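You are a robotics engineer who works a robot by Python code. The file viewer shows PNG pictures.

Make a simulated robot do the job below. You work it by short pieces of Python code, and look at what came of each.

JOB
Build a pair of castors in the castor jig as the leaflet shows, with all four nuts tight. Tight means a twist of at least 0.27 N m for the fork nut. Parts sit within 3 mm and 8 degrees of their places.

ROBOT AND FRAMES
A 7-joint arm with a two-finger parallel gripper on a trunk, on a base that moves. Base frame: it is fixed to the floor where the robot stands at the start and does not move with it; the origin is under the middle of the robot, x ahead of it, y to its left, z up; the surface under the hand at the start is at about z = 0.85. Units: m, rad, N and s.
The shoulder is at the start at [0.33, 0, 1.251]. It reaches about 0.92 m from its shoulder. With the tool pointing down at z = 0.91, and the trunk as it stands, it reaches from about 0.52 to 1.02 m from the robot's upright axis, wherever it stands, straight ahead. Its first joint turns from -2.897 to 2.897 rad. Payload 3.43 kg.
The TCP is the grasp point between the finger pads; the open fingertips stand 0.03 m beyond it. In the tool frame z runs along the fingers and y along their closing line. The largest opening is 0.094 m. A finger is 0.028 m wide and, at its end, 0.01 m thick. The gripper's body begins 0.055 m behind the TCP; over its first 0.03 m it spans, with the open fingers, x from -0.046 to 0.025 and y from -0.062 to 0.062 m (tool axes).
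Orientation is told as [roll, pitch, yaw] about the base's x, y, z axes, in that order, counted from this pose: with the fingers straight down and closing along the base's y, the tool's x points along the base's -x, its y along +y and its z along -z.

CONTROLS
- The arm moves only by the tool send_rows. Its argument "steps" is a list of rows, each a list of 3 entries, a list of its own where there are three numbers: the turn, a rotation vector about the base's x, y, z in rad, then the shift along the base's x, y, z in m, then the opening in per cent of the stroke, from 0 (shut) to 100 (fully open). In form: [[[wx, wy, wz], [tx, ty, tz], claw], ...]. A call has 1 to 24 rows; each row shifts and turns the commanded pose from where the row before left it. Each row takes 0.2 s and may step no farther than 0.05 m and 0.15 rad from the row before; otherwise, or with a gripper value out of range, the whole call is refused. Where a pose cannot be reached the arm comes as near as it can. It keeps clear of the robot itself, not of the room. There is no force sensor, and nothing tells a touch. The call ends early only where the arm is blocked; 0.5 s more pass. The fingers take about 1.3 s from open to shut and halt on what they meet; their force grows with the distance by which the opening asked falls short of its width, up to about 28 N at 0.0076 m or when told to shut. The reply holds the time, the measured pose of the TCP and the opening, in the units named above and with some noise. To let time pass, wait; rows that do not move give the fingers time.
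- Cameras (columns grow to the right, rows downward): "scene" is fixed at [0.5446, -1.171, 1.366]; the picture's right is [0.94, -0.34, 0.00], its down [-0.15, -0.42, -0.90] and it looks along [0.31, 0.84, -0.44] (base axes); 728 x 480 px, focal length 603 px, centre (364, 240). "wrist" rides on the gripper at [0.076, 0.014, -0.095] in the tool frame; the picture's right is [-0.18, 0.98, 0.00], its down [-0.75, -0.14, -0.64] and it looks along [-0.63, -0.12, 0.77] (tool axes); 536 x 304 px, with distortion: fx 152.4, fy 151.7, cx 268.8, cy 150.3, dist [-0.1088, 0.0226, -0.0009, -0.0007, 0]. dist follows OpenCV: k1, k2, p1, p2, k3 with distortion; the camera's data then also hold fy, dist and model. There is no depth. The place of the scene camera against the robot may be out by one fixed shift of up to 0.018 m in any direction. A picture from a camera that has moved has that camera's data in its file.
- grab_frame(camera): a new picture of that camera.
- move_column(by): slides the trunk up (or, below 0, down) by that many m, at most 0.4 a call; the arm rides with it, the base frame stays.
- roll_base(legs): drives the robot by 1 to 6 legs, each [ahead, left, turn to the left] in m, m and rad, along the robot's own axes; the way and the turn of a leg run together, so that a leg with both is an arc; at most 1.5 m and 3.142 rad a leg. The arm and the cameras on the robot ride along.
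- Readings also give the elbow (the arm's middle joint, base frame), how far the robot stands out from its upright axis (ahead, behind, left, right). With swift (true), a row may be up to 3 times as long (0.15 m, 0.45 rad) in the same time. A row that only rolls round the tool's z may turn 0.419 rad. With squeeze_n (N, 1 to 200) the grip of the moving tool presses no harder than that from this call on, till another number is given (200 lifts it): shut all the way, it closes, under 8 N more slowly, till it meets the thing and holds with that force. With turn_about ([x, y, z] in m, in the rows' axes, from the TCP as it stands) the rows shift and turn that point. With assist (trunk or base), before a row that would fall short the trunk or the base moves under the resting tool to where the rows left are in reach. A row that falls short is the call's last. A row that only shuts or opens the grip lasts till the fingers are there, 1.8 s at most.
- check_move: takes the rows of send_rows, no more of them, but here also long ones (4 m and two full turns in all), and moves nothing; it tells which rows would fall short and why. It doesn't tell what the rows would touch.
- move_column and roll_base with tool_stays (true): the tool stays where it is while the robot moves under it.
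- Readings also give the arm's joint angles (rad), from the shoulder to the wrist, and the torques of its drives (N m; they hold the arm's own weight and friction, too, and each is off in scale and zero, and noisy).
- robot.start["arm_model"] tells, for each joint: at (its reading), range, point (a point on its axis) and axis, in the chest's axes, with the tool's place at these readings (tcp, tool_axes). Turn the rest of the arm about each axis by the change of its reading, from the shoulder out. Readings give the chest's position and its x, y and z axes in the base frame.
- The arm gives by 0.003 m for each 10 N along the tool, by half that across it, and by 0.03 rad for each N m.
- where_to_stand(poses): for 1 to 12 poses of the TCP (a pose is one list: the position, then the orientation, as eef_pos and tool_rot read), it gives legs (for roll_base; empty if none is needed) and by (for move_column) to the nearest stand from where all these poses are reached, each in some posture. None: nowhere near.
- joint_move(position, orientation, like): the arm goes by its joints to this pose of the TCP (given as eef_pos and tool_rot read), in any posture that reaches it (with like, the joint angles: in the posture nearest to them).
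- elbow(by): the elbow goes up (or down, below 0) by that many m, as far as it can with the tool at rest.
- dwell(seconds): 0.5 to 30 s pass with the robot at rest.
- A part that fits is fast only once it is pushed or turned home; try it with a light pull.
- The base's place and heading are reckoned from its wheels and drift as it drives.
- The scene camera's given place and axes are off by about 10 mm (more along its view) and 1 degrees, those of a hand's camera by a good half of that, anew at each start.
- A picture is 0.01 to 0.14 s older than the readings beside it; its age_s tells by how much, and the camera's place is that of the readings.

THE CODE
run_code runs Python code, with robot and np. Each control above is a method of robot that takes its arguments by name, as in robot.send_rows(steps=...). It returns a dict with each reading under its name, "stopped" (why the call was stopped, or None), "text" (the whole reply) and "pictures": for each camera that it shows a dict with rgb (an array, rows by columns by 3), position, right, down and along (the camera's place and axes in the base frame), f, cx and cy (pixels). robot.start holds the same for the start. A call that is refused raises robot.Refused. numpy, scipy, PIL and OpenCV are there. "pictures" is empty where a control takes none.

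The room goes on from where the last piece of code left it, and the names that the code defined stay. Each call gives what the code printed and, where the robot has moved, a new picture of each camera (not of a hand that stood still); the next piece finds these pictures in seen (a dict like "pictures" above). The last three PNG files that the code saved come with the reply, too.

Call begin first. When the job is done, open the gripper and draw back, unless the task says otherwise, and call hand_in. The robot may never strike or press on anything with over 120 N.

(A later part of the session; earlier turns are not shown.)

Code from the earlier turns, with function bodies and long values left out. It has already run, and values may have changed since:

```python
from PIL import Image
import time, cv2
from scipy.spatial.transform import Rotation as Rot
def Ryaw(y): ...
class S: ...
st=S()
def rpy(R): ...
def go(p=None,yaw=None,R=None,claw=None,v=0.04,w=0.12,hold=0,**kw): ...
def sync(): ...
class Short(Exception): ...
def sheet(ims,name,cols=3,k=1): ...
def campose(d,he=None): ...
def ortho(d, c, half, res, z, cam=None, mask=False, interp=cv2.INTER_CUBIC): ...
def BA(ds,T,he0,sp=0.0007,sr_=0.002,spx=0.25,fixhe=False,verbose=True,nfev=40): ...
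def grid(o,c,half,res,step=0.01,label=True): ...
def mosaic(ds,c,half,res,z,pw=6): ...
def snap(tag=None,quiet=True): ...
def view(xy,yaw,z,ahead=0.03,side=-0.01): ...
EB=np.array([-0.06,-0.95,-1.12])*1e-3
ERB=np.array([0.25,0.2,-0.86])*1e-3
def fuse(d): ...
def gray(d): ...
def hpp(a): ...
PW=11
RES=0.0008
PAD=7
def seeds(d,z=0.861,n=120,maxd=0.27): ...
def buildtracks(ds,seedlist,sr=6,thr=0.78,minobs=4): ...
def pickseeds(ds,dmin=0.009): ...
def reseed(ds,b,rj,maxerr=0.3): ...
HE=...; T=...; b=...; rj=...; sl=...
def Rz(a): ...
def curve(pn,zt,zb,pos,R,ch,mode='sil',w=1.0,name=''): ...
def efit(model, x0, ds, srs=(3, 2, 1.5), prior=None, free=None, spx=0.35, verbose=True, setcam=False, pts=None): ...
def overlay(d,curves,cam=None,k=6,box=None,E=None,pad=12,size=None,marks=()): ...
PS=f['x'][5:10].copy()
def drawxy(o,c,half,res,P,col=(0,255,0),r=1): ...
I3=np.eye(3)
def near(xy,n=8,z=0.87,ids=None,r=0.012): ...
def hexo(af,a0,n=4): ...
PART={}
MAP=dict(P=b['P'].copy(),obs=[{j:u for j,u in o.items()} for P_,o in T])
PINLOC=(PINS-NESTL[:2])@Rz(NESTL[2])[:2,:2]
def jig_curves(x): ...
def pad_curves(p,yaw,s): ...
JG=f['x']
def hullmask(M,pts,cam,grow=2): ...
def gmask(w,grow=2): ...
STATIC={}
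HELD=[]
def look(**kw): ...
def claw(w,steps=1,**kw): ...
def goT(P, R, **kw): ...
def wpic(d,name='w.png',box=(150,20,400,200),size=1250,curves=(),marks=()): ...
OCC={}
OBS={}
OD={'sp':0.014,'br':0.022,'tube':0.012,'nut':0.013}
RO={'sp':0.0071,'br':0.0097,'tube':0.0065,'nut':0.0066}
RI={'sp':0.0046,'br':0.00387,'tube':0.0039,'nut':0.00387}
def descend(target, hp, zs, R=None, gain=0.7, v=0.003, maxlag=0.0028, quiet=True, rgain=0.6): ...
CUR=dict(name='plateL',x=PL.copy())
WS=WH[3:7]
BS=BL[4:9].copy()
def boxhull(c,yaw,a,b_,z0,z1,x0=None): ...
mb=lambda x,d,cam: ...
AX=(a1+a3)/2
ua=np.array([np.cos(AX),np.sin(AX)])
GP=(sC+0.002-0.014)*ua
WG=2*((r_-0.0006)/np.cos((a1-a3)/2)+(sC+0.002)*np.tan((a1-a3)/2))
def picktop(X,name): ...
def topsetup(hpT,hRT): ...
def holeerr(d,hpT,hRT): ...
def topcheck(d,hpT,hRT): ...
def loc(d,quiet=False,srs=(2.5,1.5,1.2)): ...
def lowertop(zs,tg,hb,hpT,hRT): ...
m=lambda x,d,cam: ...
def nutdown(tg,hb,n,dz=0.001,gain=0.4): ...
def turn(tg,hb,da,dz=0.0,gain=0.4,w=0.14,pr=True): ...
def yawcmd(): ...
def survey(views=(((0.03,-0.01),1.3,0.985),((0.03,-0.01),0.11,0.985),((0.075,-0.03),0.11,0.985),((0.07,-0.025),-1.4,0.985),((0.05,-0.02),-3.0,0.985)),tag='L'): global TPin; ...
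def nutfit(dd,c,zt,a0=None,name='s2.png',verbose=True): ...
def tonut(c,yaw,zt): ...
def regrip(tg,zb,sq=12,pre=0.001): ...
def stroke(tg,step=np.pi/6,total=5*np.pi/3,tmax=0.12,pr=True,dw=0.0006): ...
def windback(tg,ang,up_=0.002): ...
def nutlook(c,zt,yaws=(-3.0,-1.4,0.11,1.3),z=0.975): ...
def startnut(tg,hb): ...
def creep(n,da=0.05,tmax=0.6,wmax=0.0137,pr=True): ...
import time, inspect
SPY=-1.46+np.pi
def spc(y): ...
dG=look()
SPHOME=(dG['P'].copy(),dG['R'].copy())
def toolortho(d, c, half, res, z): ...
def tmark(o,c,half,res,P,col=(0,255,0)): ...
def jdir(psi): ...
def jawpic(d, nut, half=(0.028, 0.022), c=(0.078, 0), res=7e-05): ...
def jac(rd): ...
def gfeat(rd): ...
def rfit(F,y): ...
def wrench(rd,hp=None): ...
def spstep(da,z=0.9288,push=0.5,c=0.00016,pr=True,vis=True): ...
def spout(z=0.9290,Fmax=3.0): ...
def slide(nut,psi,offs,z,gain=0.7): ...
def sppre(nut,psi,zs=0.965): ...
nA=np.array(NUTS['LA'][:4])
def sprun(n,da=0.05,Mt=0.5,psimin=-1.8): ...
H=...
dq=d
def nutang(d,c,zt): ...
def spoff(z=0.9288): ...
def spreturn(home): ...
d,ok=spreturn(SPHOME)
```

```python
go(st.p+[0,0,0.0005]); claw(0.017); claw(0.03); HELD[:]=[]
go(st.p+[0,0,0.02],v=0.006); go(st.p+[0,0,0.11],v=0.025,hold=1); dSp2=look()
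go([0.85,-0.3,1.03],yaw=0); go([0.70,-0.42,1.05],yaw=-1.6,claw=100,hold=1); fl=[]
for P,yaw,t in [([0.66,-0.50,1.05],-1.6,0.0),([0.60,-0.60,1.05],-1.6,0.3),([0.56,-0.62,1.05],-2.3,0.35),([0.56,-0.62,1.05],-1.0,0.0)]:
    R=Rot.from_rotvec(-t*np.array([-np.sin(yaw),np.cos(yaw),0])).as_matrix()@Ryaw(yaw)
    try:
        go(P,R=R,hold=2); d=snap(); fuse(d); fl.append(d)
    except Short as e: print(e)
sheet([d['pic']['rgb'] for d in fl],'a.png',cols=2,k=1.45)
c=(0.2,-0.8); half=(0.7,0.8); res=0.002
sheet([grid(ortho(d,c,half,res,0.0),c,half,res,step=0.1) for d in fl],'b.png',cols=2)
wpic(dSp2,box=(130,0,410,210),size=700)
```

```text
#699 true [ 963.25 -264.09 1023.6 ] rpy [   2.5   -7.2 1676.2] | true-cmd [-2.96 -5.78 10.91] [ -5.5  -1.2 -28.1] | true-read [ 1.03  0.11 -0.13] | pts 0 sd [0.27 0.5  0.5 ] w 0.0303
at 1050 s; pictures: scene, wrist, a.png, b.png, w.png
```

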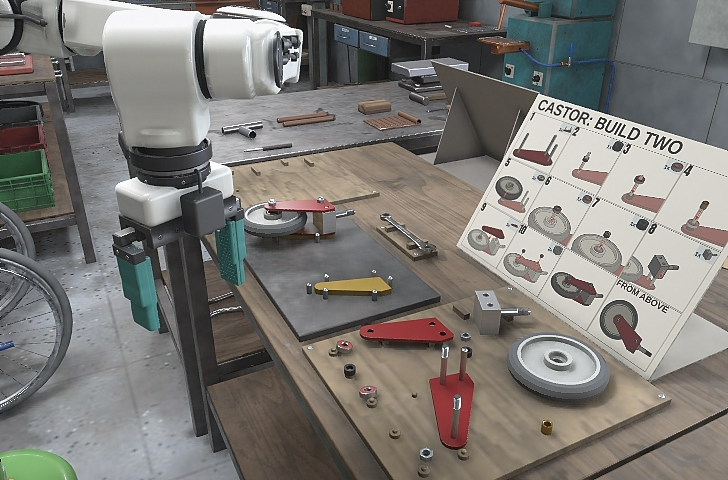

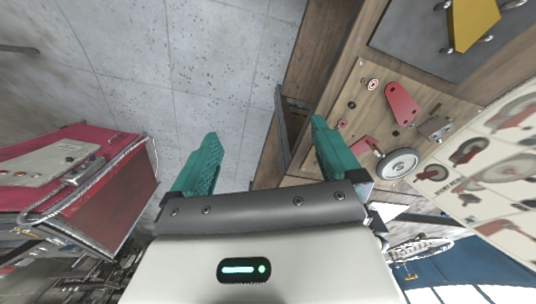

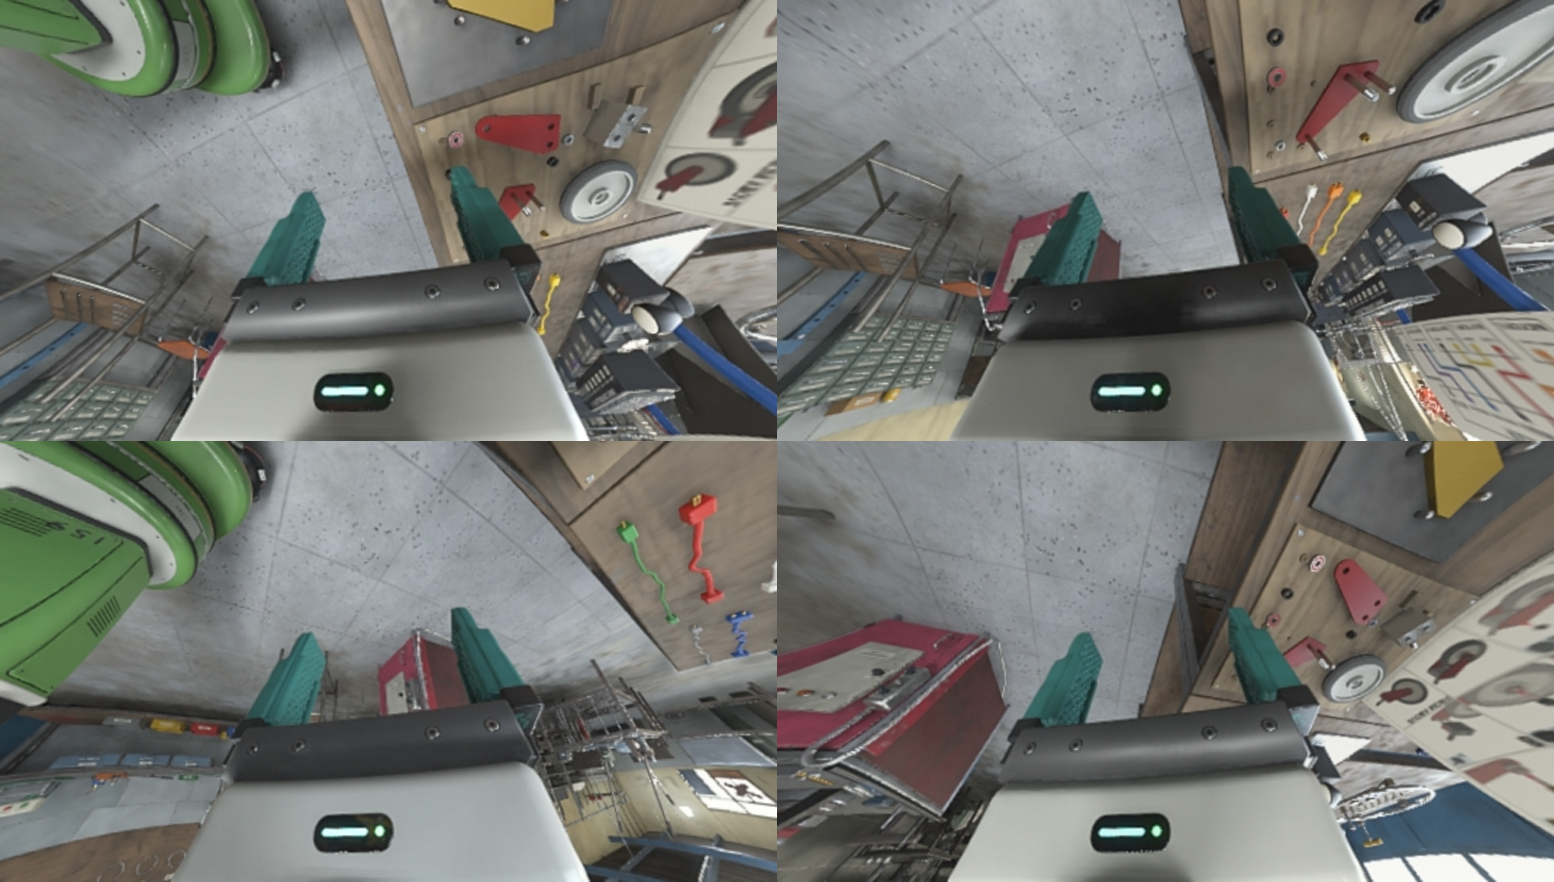

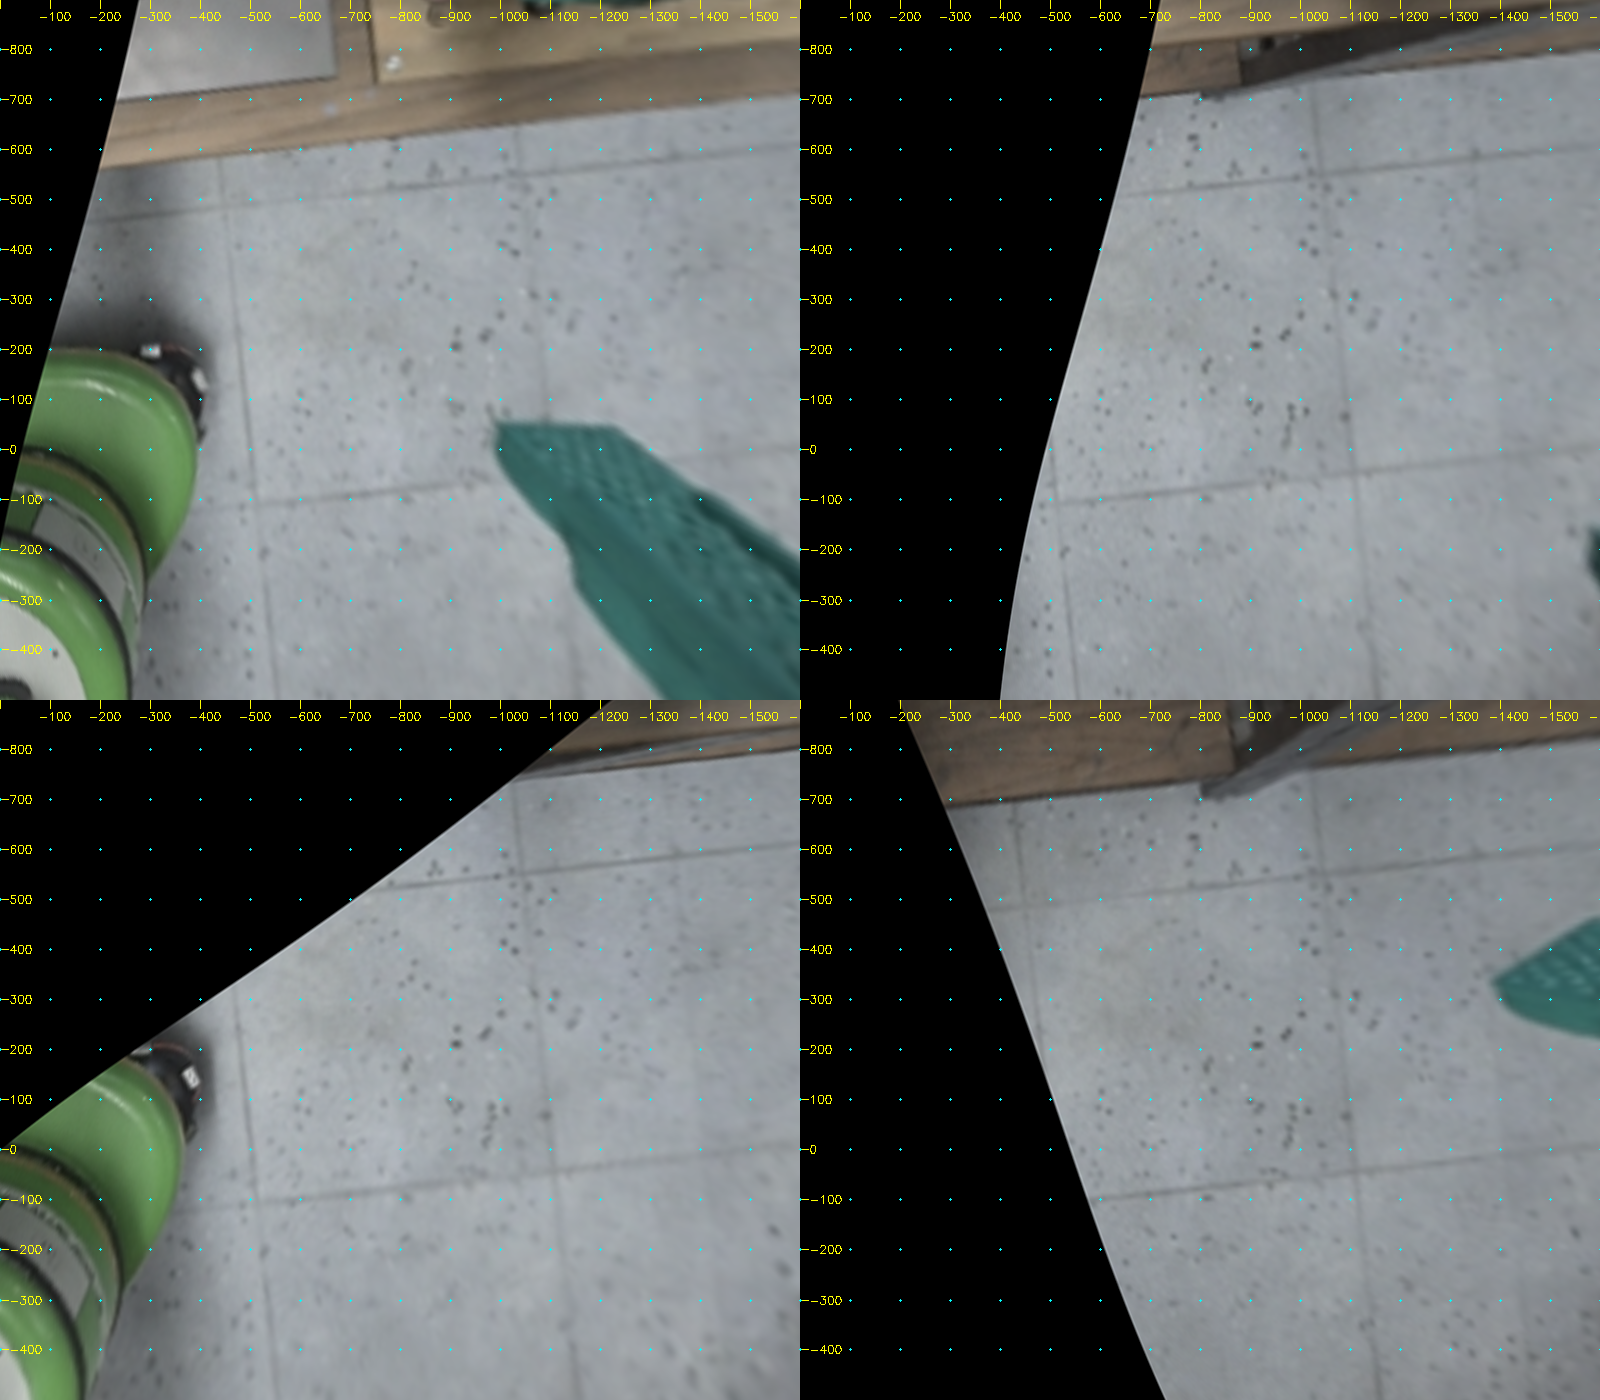

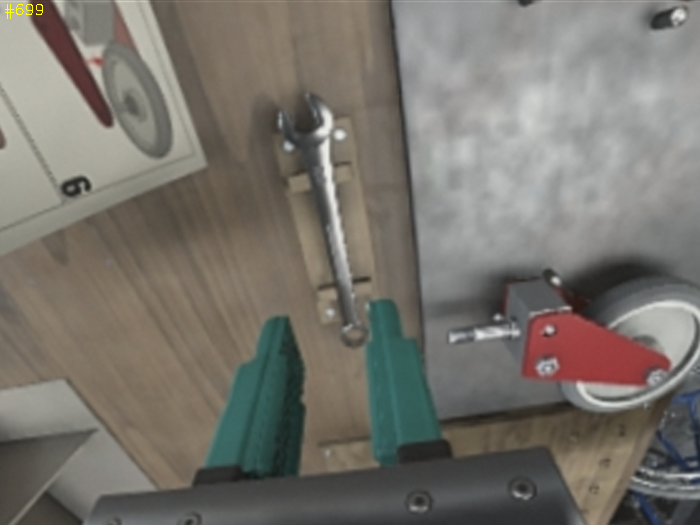

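```python
print(MAP.keys(), len(MAP['P']), MAP['off'].sum(), STATIC.keys(), OCC.keys())
print('JG',JG,'PINLOC',PINLOC,'WS',WS,'BS',BS,'EB',EB,'ERB',ERB,'HE',HE)
```

```text
dict_keys(['P', 'obs', 'off', 'views']) 128 26 dict_keys(['jig', 'padR', 'pinsL']) dict_keys(['wheelL', 'blockL', 'stemL', 'topL'])
JG [ 0.7942 -0.2796  0.8616  0.1096  0.1175  0.2004 -0.0006  0.7394 -0.1694  0.872  -0.     -0.2208  0.011   0.094  -0.0158 -0.0565  0.0755] PINLOC [[-0.0187  0.0039]
 [ 0.0158  0.0156]
 [-0.0022 -0.0213]
 [ 0.0896 -0.0052]
 [ 0.0615 -0.0599]
 [ 0.1019 -0.0349]] WS [ 0.05    0.0459 -0.0016  0.0117] BS [0.0131 0.0249 0.013  0.0043 0.    ] EB [-0.0001 -0.0009 -0.0011] ERB [ 0.0003  0.0002 -0.0009] HE [ 0.0131  0.0065  0.0017  0.0077  0.006  -0.0062]
at 1050 s; pictures: none, as the robot has not moved
```

```python
go([0.68,-0.42,1.06],yaw=-0.6); go([0.78,-0.13,1.06],yaw=0,hold=1)
r=robot.roll_base(legs=[[0.04,-0.29,0]]); print(r['text']); st.last=r
sync(); print(st.p,rpy(st.R))
r=go(st.p+[0,0,-0.005],hold=2); d=snap(quiet=False)
```

```text
t: 1056.1
eef_pos: [0.8202, -0.4358, 1.0711]
tool_rot: [-0.002, 0.009, -0.031]
gripper_width: 0.0941
joint angles: [-0.937, 1.436, 1.396, 1.946, -1.515, -1.784, -0.969]
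joint torques: [0.5, 14.71, -8.47, 0.58, -0.72, -0.01, 0.0]
elbow: [0.6711, -0.1501, 1.2081]
trunk travel left (down, up): [-0.448, 0.162]
robot x, y, heading: [0.0874, -0.416, -0.004]
stands out: [0.836, 0.45, 0.353, 0.297]
chest position: [0.4201, -0.4222, 1.253]
chest axes: [[1.0, -0.0091, -0.0002], [0.0091, 1.0, 0.0], [0.0002, 0.0, 1.0]]
[ 0.8202 -0.4346  1.0722] [-0.0029  0.0073 -0.0326]
#704 cmd [ 0.8202 -0.4346  1.0672] [-0.0029  0.0073 -0.0326] | eef-cmd [-1.0036  1.1214 -1.3918] w 0.0941 | cam-cmd [-0.661   2.2273  0.2301] [ 1.9437  0.5021 -0.7811]
at 1057 s; pictures: scene, wrist
```

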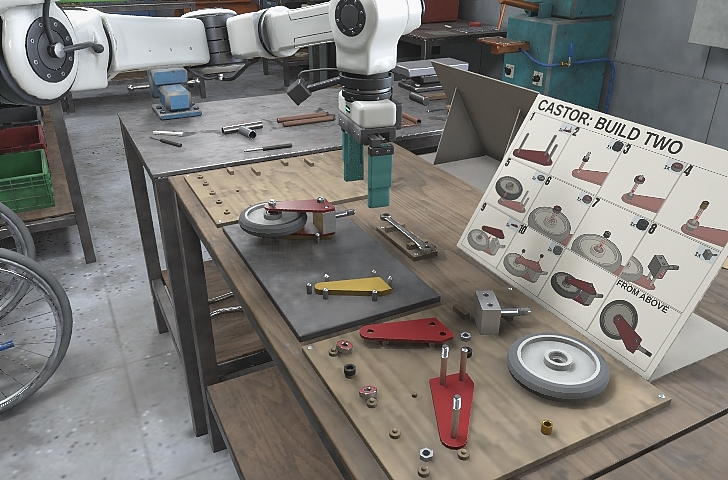

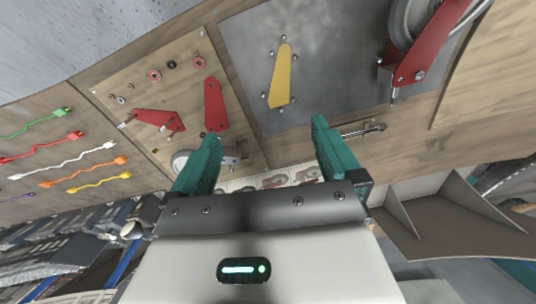

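```python
dsR=[]
plan=[((0.80,-0.39),0.11),((0.80,-0.31),0.11),((0.80,-0.33),1.3),((0.81,-0.41),1.3),((0.80,-0.50),1.3),((0.76,-0.58),1.2),((0.76,-0.68),1.1),((0.87,-0.70),1.1),((0.87,-0.58),1.2),((0.95,-0.60),1.2),
      ((0.96,-0.60),0.11),((0.96,-0.70),0.11),((0.87,-0.72),0.11),((0.87,-0.60),0.11),((0.77,-0.70),0.11),((0.76,-0.58),0.11),((0.84,-0.48),0.11),
      ((0.81,-0.40),-1.45),((0.80,-0.52),-1.45),((0.76,-0.63),-1.45),((0.86,-0.62),-1.45),((0.96,-0.59),-1.45),((0.96,-0.68),-1.45),((0.85,-0.73),-1.45),
      ((0.80,-0.72),-3.0),((0.92,-0.68),-3.0),((0.92,-0.58),-3.0),((0.78,-0.58),-3.0),((0.82,-0.41),-3.0),((0.82,-0.32),-3.0)]
for xy,y in plan:
    try:
        d=view(xy,y,0.985,ahead=0.025); fuse(d); dsR.append(d)
    except Short as e: print(xy,y,str(e)[:200])
print(len(dsR),st.last['joint angles'])
c=(0.88,-0.55); half=(0.21,0.28); res=0.0004
o=mosaic(dsR,c,half,res,0.865); Image.fromarray(grid(o,c,half,res,step=0.02)).save('a.png')
```

```text
30 [-1.29, 1.443, 1.639, 1.974, -1.431, -1.553, 2.302]
at 1101 s; pictures: scene, wrist, a.png
```

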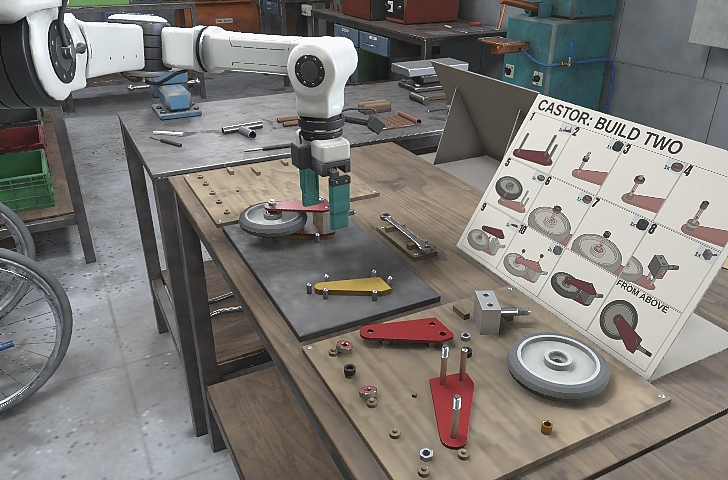

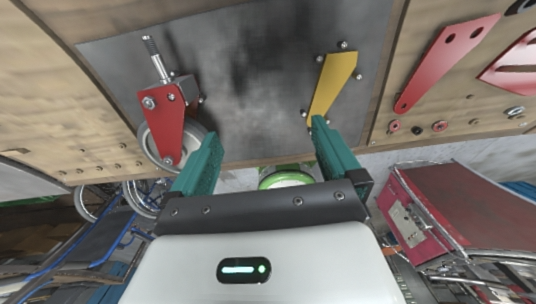

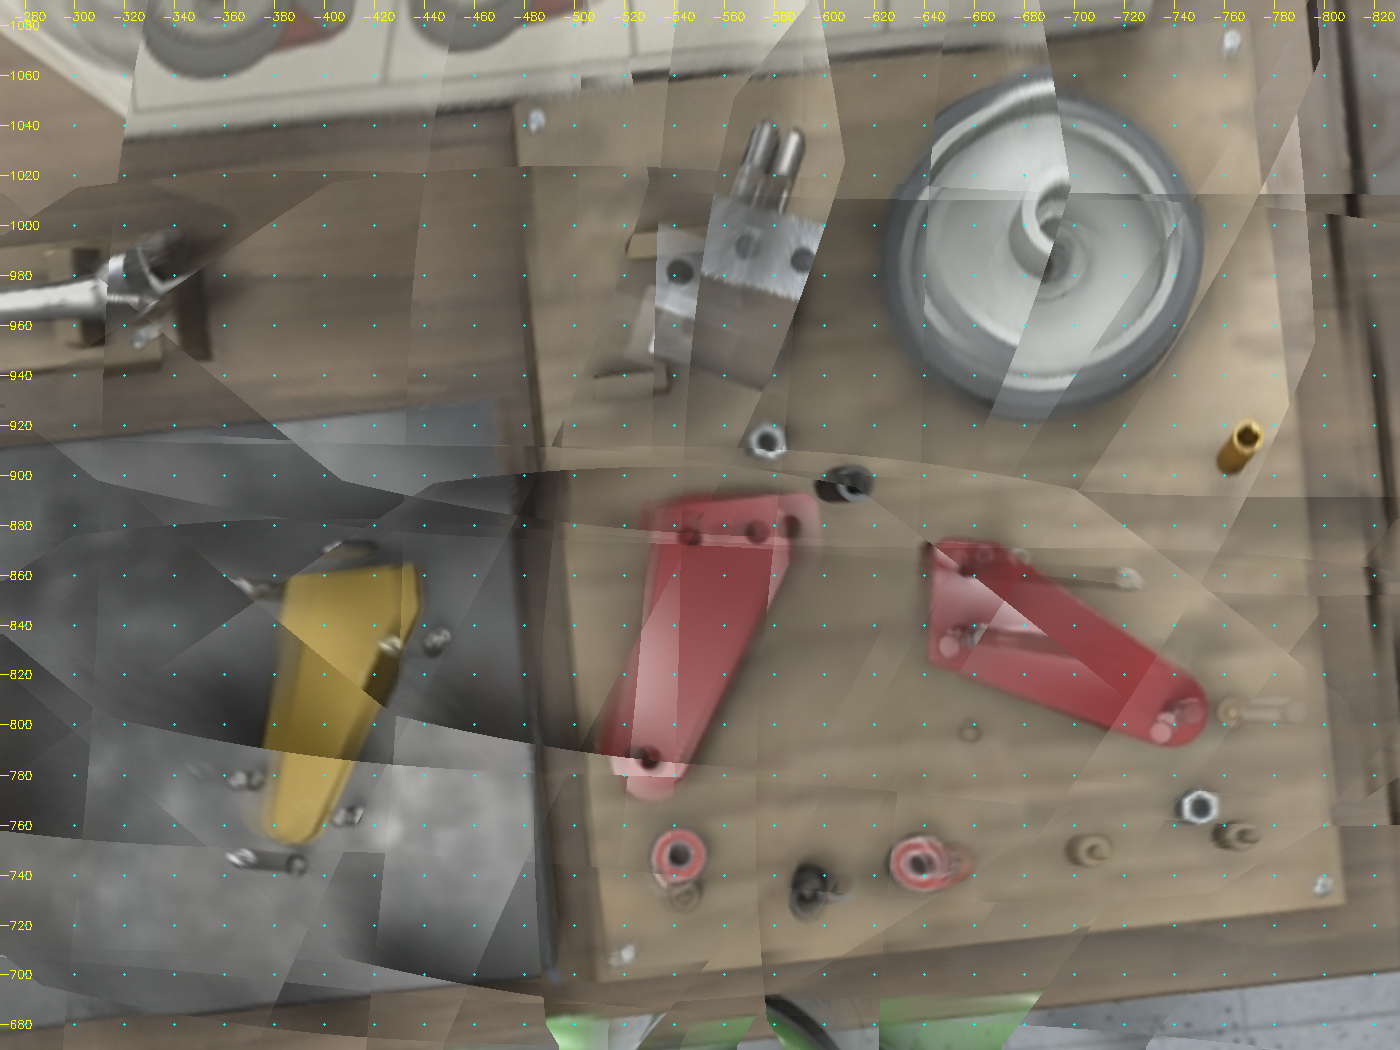

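```python
HELD[:]=[]
def mkmask(d):
    d['hmask']=gmask(d['read']['gripper_width'],1); M=gmask(d['read']['gripper_width']); cam0=campose(d); d['mask2']=M.copy()
    for h in OCC.values():
        Pc=(h-cam0[0])@cam0[1]; k=(Pc[:,2]>0.02)&((Pc[:,0]**2+Pc[:,1]**2)<9*Pc[:,2]**2)
        if k.sum()>3: hullmask(M,h[k],cam0)
    d['mask']=M
for d in dsR: mkmask(d)
C0=np.array([0.81,-0.39,0.865])
def xf(P,x): return (np.array(P)-C0)@Rz(x[3]).T+C0+x[:3]
def xfc(c,x): return dict(c,Pt=xf(c['Pt'],x),Pb=xf(c['Pb'],x),N=c['N']@Rz(x[3]).T,T=c['T']@Rz(x[3]).T)
def mreg(x,d,cam): return [xfc(c,x) for v in STATIC.values() for c in (v(cam) if callable(v) else v)]
dsJ=[d for d in dsR if d['tp'][1]>-0.58 and d['tp'][0]<0.9]
f=efit(mreg,np.zeros(4),dsJ,srs=(6,4,3,2,1.5),free=(0.0012,0.0005),prior=[0.01,0.01,0.002,0.02]); XR=f['x']
print(f['v'].std(0)*1e3,f['v'].mean(0)*1e3)
sheet([overlay(d,mreg(XR,d,c),cam=c,box=(100,0,440,200),size=530) for d,c in list(zip(dsJ,f['cams']))[:12]],'a.png',cols=3)
```

```text
n 1469 med|r| 0.13 x [ 0.18 -1.03 -0.26 -4.36] sd [0.15 0.15 0.17 0.62]
[0.4648 0.3607 0.5994 0.3775 0.4489 0.2726] [-0.0728 -0.1585  0.0019 -0.      0.0002  0.0011]
at 1101 s; pictures: a.png
```

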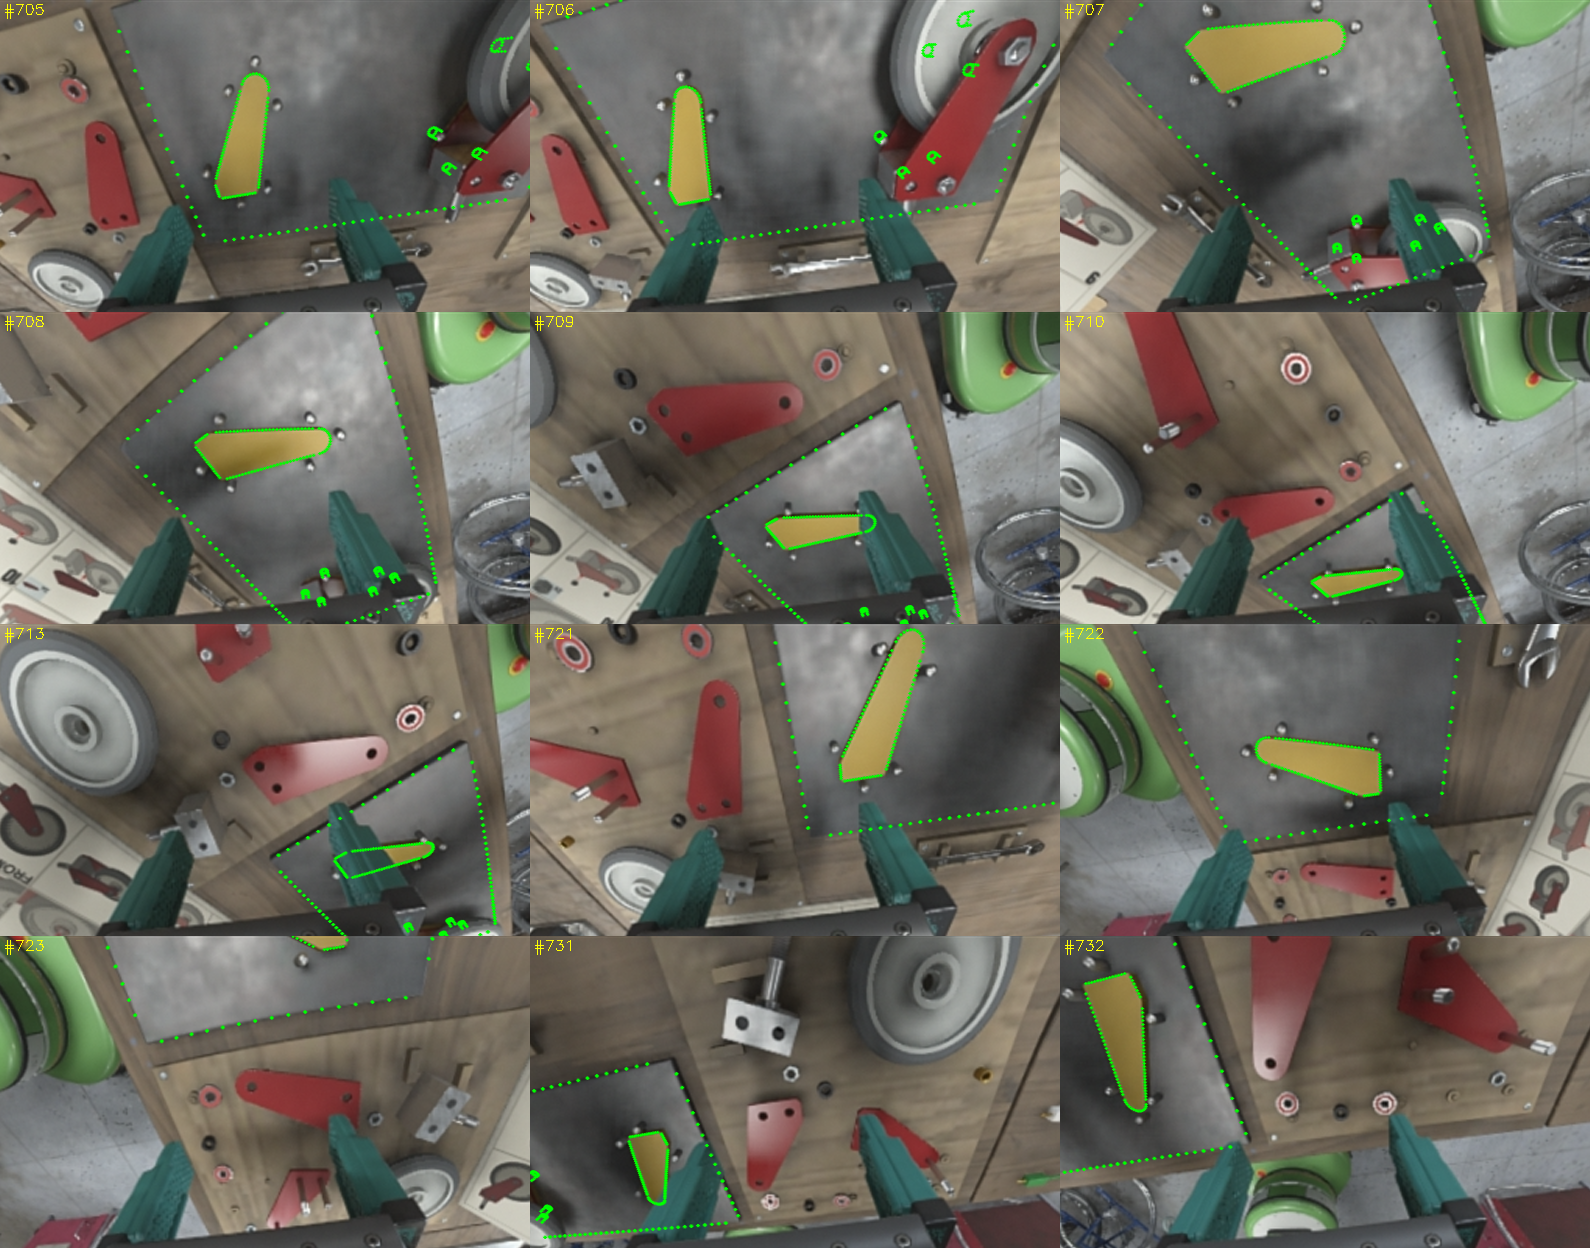

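```python
XR[2]=0
OLD=dict(STATIC=dict(STATIC),OCC=dict(OCC),MAP=MAP,JG=JG.copy(),SPHOME=SPHOME,PART=dict(PART),OBS=dict(OBS),CUR=dict(CUR))
JG=JG.copy(); JG[:3]=xf(JG[:3],XR); JG[3]+=XR[3]; JG[7:10]=xf(JG[7:10],XR)
aR=JG[7:10]+Rz(JG[3])@[JG[10],JG[11],0]; print('aR',aR,JG[3])
STATIC.clear(); STATIC['jig']=jig_curves(JG); STATIC['padR']=pad_curves(aR,JG[3],JG[12:17])
for k in OCC: OCC[k]=xf(OCC[k],XR)
SPHOME=(xf(SPHOME[0],XR),Rz(XR[3])@SPHOME[1])
t0=time.time()
for d in dsR: d.pop('cam',None)
sl=pickseeds(dsR); T,rj=buildtracks(dsR,sl); print(len(T),time.time()-t0)
b=BA(dsR,T,HE,fixhe=True,sp=0.0005,sr_=0.0012); print(time.time()-t0, b['v'].std(0)*1e3)
for d,c in zip(dsR,b['cams']): d['cam']=c
sl=reseed(dsR,b,rj); T,rj=buildtracks(dsR,sl,sr=3); b=BA(dsR,T,HE,fixhe=True,sp=0.0005,sr_=0.0012); print(time.time()-t0, b['v'].std(0)*1e3)
for d,c in zip(dsR,b['cams']): d['cam']=c
print(np.percentile(b['P'][:,2],[5,25,50,75,95]), np.bincount(b['J']))
o=mosaic(dsR,c:=(0.88,-0.55),half,res,0.861); o=grid(o,c,half,res,step=0.02); drawxy(o,c,half,res,b['P'],r=3); Image.fromarray(o).save('a.png')
print(type(OLD['MAP']['obs']),OLD['MAP']['obs'][0],OLD['MAP']['views'][:5])
```

```text
aR [ 0.7637 -0.3897  0.872 ] 0.10524021864132423
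Traceback (most recent call last):
  File "code122", line 10, in <module>
    sl=pickseeds(dsR); T,rj=buildtracks(dsR,sl); print(len(T),time.time()-t0)
  File "code17", line 63, in pickseeds
    P=seeds(ds[j])
  File "code17", line 41, in seeds
    o,m,uv=ortho(d,c,half,RES,z,mask=True); g=hp(o,5)
                                              ~~^^^^^
TypeError: 'numpy.ndarray' object is not callable
at 1101 s; pictures: none, as the robot has not moved
```

```python
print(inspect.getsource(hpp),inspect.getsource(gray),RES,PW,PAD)
def hpf(o,s):
    g=o.astype(np.float32).mean(2) if o.ndim==3 else o.astype(np.float32); g=np.log(g+10); return g-cv2.GaussianBlur(g,(0,0),s)
exec(inspect.getsource(seeds).replace('g=hp(o,5)','g=hpf(o,5)'))
t0=time.time()
for d in dsR: d.pop('cam',None)
sl=pickseeds(dsR); T,rj=buildtracks(dsR,sl); print(len(T),time.time()-t0)
b=BA(dsR,T,HE,fixhe=True,sp=0.0005,sr_=0.0012); print(time.time()-t0, b['v'].std(0)*1e3)
for d,c in zip(dsR,b['cams']): d['cam']=c
sl=reseed(dsR,b,rj); T,rj=buildtracks(dsR,sl,sr=3); b=BA(dsR,T,HE,fixhe=True,sp=0.0005,sr_=0.0012); print(time.time()-t0, b['v'].std(0)*1e3)
for d,c in zip(dsR,b['cams']): d['cam']=c
print(np.percentile(b['P'][:,2],[5,25,50,75,95]), np.bincount(b['J']))
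c=(0.88,-0.55); o=mosaic(dsR,c,half,res,0.861); o=grid(o,c,half,res,step=0.02); drawxy(o,c,half,res,b['P'],r=3); Image.fromarray(o).save('a.png')
print(type(OLD['MAP']['obs']),OLD['MAP']['obs'][0],OLD['MAP']['views'][:5])
```

```text
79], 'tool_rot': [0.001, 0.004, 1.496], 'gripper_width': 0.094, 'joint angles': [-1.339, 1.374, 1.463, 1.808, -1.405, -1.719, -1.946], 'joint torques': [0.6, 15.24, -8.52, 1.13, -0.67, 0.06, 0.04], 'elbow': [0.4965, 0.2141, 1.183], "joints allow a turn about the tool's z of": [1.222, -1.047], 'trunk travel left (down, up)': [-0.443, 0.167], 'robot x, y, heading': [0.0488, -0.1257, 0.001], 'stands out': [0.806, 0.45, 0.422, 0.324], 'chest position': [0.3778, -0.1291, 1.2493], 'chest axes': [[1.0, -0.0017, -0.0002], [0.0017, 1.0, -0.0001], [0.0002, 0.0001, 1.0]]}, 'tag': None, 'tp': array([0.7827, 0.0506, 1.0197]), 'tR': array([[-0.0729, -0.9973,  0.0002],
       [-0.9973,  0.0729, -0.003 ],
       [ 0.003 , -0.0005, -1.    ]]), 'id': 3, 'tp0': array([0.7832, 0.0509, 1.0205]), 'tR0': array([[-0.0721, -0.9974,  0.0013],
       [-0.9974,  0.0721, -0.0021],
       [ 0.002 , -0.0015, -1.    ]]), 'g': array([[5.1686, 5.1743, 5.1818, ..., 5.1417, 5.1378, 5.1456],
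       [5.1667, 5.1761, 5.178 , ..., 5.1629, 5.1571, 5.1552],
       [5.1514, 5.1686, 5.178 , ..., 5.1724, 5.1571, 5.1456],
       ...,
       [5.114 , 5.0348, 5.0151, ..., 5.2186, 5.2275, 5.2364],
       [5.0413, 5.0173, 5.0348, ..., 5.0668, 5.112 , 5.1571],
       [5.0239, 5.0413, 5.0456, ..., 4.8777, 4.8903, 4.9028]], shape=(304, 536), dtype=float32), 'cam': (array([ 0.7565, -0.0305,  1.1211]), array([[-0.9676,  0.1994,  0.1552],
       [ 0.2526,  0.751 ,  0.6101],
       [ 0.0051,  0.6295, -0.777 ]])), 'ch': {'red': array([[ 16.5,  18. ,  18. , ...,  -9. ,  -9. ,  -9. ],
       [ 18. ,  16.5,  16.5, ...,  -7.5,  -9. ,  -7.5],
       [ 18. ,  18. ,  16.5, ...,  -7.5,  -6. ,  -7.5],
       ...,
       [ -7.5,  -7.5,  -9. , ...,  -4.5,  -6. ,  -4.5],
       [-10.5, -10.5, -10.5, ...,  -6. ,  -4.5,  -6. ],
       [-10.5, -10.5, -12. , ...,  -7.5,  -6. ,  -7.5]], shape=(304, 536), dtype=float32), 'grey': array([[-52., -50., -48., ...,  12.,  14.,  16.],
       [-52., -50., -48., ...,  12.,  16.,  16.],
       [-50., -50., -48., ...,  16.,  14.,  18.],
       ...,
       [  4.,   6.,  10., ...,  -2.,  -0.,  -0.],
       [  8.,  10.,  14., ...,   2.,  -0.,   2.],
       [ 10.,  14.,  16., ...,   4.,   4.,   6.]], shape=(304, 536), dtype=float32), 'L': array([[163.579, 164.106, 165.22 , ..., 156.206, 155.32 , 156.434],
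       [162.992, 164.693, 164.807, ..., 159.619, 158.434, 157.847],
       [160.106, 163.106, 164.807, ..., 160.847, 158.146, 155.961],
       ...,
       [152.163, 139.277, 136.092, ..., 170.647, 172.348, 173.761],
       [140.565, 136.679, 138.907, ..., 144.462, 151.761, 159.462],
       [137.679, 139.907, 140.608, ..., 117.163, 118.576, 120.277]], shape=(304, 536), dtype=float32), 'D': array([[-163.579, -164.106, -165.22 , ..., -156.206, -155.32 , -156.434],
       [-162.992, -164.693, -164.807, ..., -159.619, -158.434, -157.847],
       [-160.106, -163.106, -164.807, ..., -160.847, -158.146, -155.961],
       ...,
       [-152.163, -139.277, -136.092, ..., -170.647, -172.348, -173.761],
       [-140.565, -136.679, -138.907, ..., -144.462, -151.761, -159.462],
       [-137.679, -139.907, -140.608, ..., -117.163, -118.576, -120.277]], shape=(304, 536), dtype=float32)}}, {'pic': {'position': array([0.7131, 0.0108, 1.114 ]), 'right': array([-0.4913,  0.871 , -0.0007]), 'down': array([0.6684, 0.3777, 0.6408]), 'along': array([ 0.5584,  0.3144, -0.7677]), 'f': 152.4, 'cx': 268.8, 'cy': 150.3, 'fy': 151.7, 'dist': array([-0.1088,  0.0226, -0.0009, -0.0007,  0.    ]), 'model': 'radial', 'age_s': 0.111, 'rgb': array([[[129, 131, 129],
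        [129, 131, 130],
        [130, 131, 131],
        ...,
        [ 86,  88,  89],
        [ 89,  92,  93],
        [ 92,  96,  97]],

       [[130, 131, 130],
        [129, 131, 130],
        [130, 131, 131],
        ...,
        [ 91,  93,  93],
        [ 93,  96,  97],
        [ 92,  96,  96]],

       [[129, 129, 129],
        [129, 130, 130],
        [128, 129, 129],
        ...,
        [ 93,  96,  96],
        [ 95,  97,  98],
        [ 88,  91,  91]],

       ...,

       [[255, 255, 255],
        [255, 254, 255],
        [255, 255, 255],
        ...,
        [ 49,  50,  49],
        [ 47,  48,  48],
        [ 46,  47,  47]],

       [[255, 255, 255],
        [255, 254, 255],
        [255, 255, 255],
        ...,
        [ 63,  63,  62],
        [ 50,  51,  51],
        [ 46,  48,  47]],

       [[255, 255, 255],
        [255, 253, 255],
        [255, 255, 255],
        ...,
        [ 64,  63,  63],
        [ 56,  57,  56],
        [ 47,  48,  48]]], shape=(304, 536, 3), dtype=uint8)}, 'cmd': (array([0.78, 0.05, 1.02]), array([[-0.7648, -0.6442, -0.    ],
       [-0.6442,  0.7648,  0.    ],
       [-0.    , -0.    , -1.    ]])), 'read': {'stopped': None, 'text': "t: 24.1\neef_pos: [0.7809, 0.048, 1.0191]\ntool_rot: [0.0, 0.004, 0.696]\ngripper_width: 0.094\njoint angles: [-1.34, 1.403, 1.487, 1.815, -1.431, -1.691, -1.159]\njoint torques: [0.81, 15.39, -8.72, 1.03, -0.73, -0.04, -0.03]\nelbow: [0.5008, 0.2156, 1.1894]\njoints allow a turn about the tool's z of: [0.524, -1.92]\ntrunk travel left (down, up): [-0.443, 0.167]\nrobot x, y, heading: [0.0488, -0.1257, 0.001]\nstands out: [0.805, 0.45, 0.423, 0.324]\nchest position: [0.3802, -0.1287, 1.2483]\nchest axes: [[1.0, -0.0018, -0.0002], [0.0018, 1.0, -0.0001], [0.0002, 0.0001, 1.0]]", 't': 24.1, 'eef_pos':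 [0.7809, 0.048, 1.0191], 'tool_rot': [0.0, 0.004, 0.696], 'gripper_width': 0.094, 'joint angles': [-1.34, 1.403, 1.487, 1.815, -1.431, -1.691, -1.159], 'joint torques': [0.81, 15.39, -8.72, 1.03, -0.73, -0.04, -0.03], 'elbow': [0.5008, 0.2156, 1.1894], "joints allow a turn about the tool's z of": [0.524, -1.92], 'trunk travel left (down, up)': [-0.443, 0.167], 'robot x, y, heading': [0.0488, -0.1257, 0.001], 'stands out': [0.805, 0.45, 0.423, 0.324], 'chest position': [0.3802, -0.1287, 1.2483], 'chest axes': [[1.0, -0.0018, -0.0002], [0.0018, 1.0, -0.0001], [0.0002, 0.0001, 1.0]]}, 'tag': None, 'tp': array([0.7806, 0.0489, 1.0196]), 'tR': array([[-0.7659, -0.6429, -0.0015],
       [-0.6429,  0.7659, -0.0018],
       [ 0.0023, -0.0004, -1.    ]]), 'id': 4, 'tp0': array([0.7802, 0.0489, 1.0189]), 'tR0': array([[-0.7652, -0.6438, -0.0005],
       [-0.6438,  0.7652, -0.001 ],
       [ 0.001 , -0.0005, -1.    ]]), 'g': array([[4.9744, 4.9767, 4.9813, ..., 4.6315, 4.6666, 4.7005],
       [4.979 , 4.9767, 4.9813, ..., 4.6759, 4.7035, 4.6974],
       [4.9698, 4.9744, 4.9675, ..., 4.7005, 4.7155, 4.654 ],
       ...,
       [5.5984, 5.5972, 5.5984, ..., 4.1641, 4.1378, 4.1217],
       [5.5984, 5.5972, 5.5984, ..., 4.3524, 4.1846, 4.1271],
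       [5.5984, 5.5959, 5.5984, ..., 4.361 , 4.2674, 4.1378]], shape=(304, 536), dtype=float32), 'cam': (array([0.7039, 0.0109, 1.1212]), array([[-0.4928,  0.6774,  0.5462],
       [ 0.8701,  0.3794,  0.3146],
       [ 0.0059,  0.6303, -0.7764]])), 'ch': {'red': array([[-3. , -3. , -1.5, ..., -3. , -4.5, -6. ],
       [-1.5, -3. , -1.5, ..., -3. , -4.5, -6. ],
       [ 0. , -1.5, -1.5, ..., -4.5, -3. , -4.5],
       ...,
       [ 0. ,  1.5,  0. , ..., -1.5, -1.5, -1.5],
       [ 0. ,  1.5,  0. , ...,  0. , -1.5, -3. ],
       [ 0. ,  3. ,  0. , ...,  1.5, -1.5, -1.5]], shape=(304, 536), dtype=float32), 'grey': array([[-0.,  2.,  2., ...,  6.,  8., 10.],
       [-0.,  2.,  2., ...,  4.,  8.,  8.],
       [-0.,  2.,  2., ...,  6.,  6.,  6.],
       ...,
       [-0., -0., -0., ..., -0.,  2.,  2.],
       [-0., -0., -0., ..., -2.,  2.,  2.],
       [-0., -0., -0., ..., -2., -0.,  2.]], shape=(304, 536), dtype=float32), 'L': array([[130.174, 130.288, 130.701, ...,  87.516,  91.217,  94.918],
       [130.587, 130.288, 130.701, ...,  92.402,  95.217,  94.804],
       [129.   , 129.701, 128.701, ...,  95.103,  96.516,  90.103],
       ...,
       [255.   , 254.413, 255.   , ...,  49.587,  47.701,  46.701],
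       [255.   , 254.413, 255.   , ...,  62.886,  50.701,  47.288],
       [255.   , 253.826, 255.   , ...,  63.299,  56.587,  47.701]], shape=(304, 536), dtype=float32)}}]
at 1101 s; pictures: a.png
```

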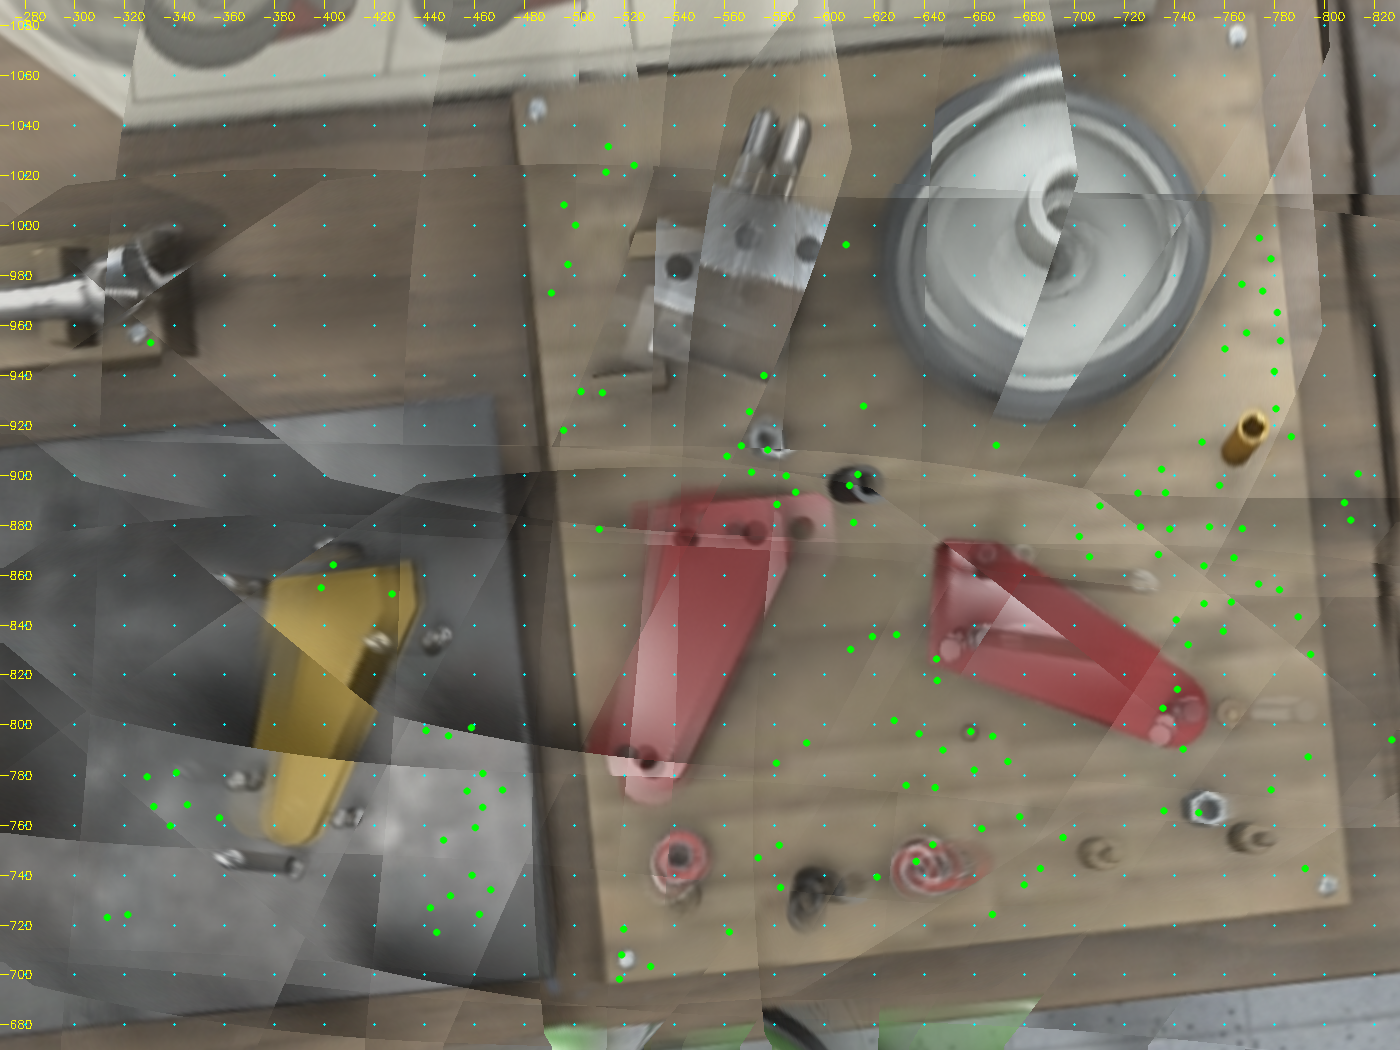

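```python
en=np.linalg.norm(b['e'],axis=1); med=np.array([np.median(en[b['I']==i]) for i in range(len(T))])
good=(med<0.3)&(b['P'][:,2]>0.850)&(b['P'][:,2]<0.8655)
print(len(T),good.sum(),np.percentile(b['P'][good,2],[5,25,50,75,95]).round(4),(b['v'].std(0)*1e3).round(2))
print(type(OLD['MAP']['obs']),list(OLD['MAP']['obs'][0].items())[:2])
MAP=dict(P=b['P'][good],obs=[{dsR[j]['id']:u for j,u in T[i][1].items()} for i in np.where(good)[0]],off=np.zeros(good.sum(),bool))
print({k:np.round(v,4).tolist() for k,v in OLD['PART'].items()}); print(RO,RI,H if isinstance(H,dict) else 'H overwritten',OD,PS,GP,ua,AX,WG)
ims=[]
for c,z,n in [((0.83,-0.55),0.876,2),((0.83,-0.70),0.866,2),((0.975,-0.56),0.903,2),((0.985,-0.685),0.886,2)]:
    d=near(c,1,z,ids=[x['id'] for x in dsR],r=0.04)[0]
    ims.append(grid(ortho(d,c,0.07,0.0002,z),c,0.07,0.0002))
sheet(ims,'a.png',cols=2)
```

```text
144 123 [0.8506 0.8603 0.8606 0.8615 0.8631] [0.44 0.35 0.74 0.48 0.38 0.4 ]
<class 'list'> [(np.int64(1), array([339.6062,  31.7997])), (2, array([310.1256,  95.1461]))]
{'sp1': [0.7003, -0.0006, 0.8688, 0.0073, 0.0048, 0.0], 'sp2': [0.6727, -0.0145, 0.8695, 0.0069, 0.0044, 0.0], 'br1': [0.669, 0.0641, 0.8679, 0.0096, 0.0039, 0.0], 'br2': [0.8885, 0.1367, 0.8678, 0.0098, 0.0039, 0.0], 'tube': [0.8376, 0.1321, 0.8728, 0.0066, 0.0039, 0.0], 'nut1': [0.6739, 0.1312, 0.8671, 0.0066, 0.0039, 0.0009], 'nut2': [0.8029, 0.2028, 0.8668, 0.0067, 0.0038, -0.3333]}
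{'sp': 0.0071, 'br': 0.0097, 'tube': 0.0065, 'nut': 0.0066} {'sp': 0.0046, 'br': 0.00387, 'tube': 0.0039, 'nut': 0.00387} H overwritten {'sp': 0.015, 'br': 0.022, 'tube': 0.012, 'nut': 0.013} [ 0.0149  0.0977 -0.0122 -0.062   0.0735] [ 0.0373 -0.0162] [ 0.9169 -0.3991] -0.4105197253936732 0.04367027048312981
at 1101 s; pictures: a.png
```

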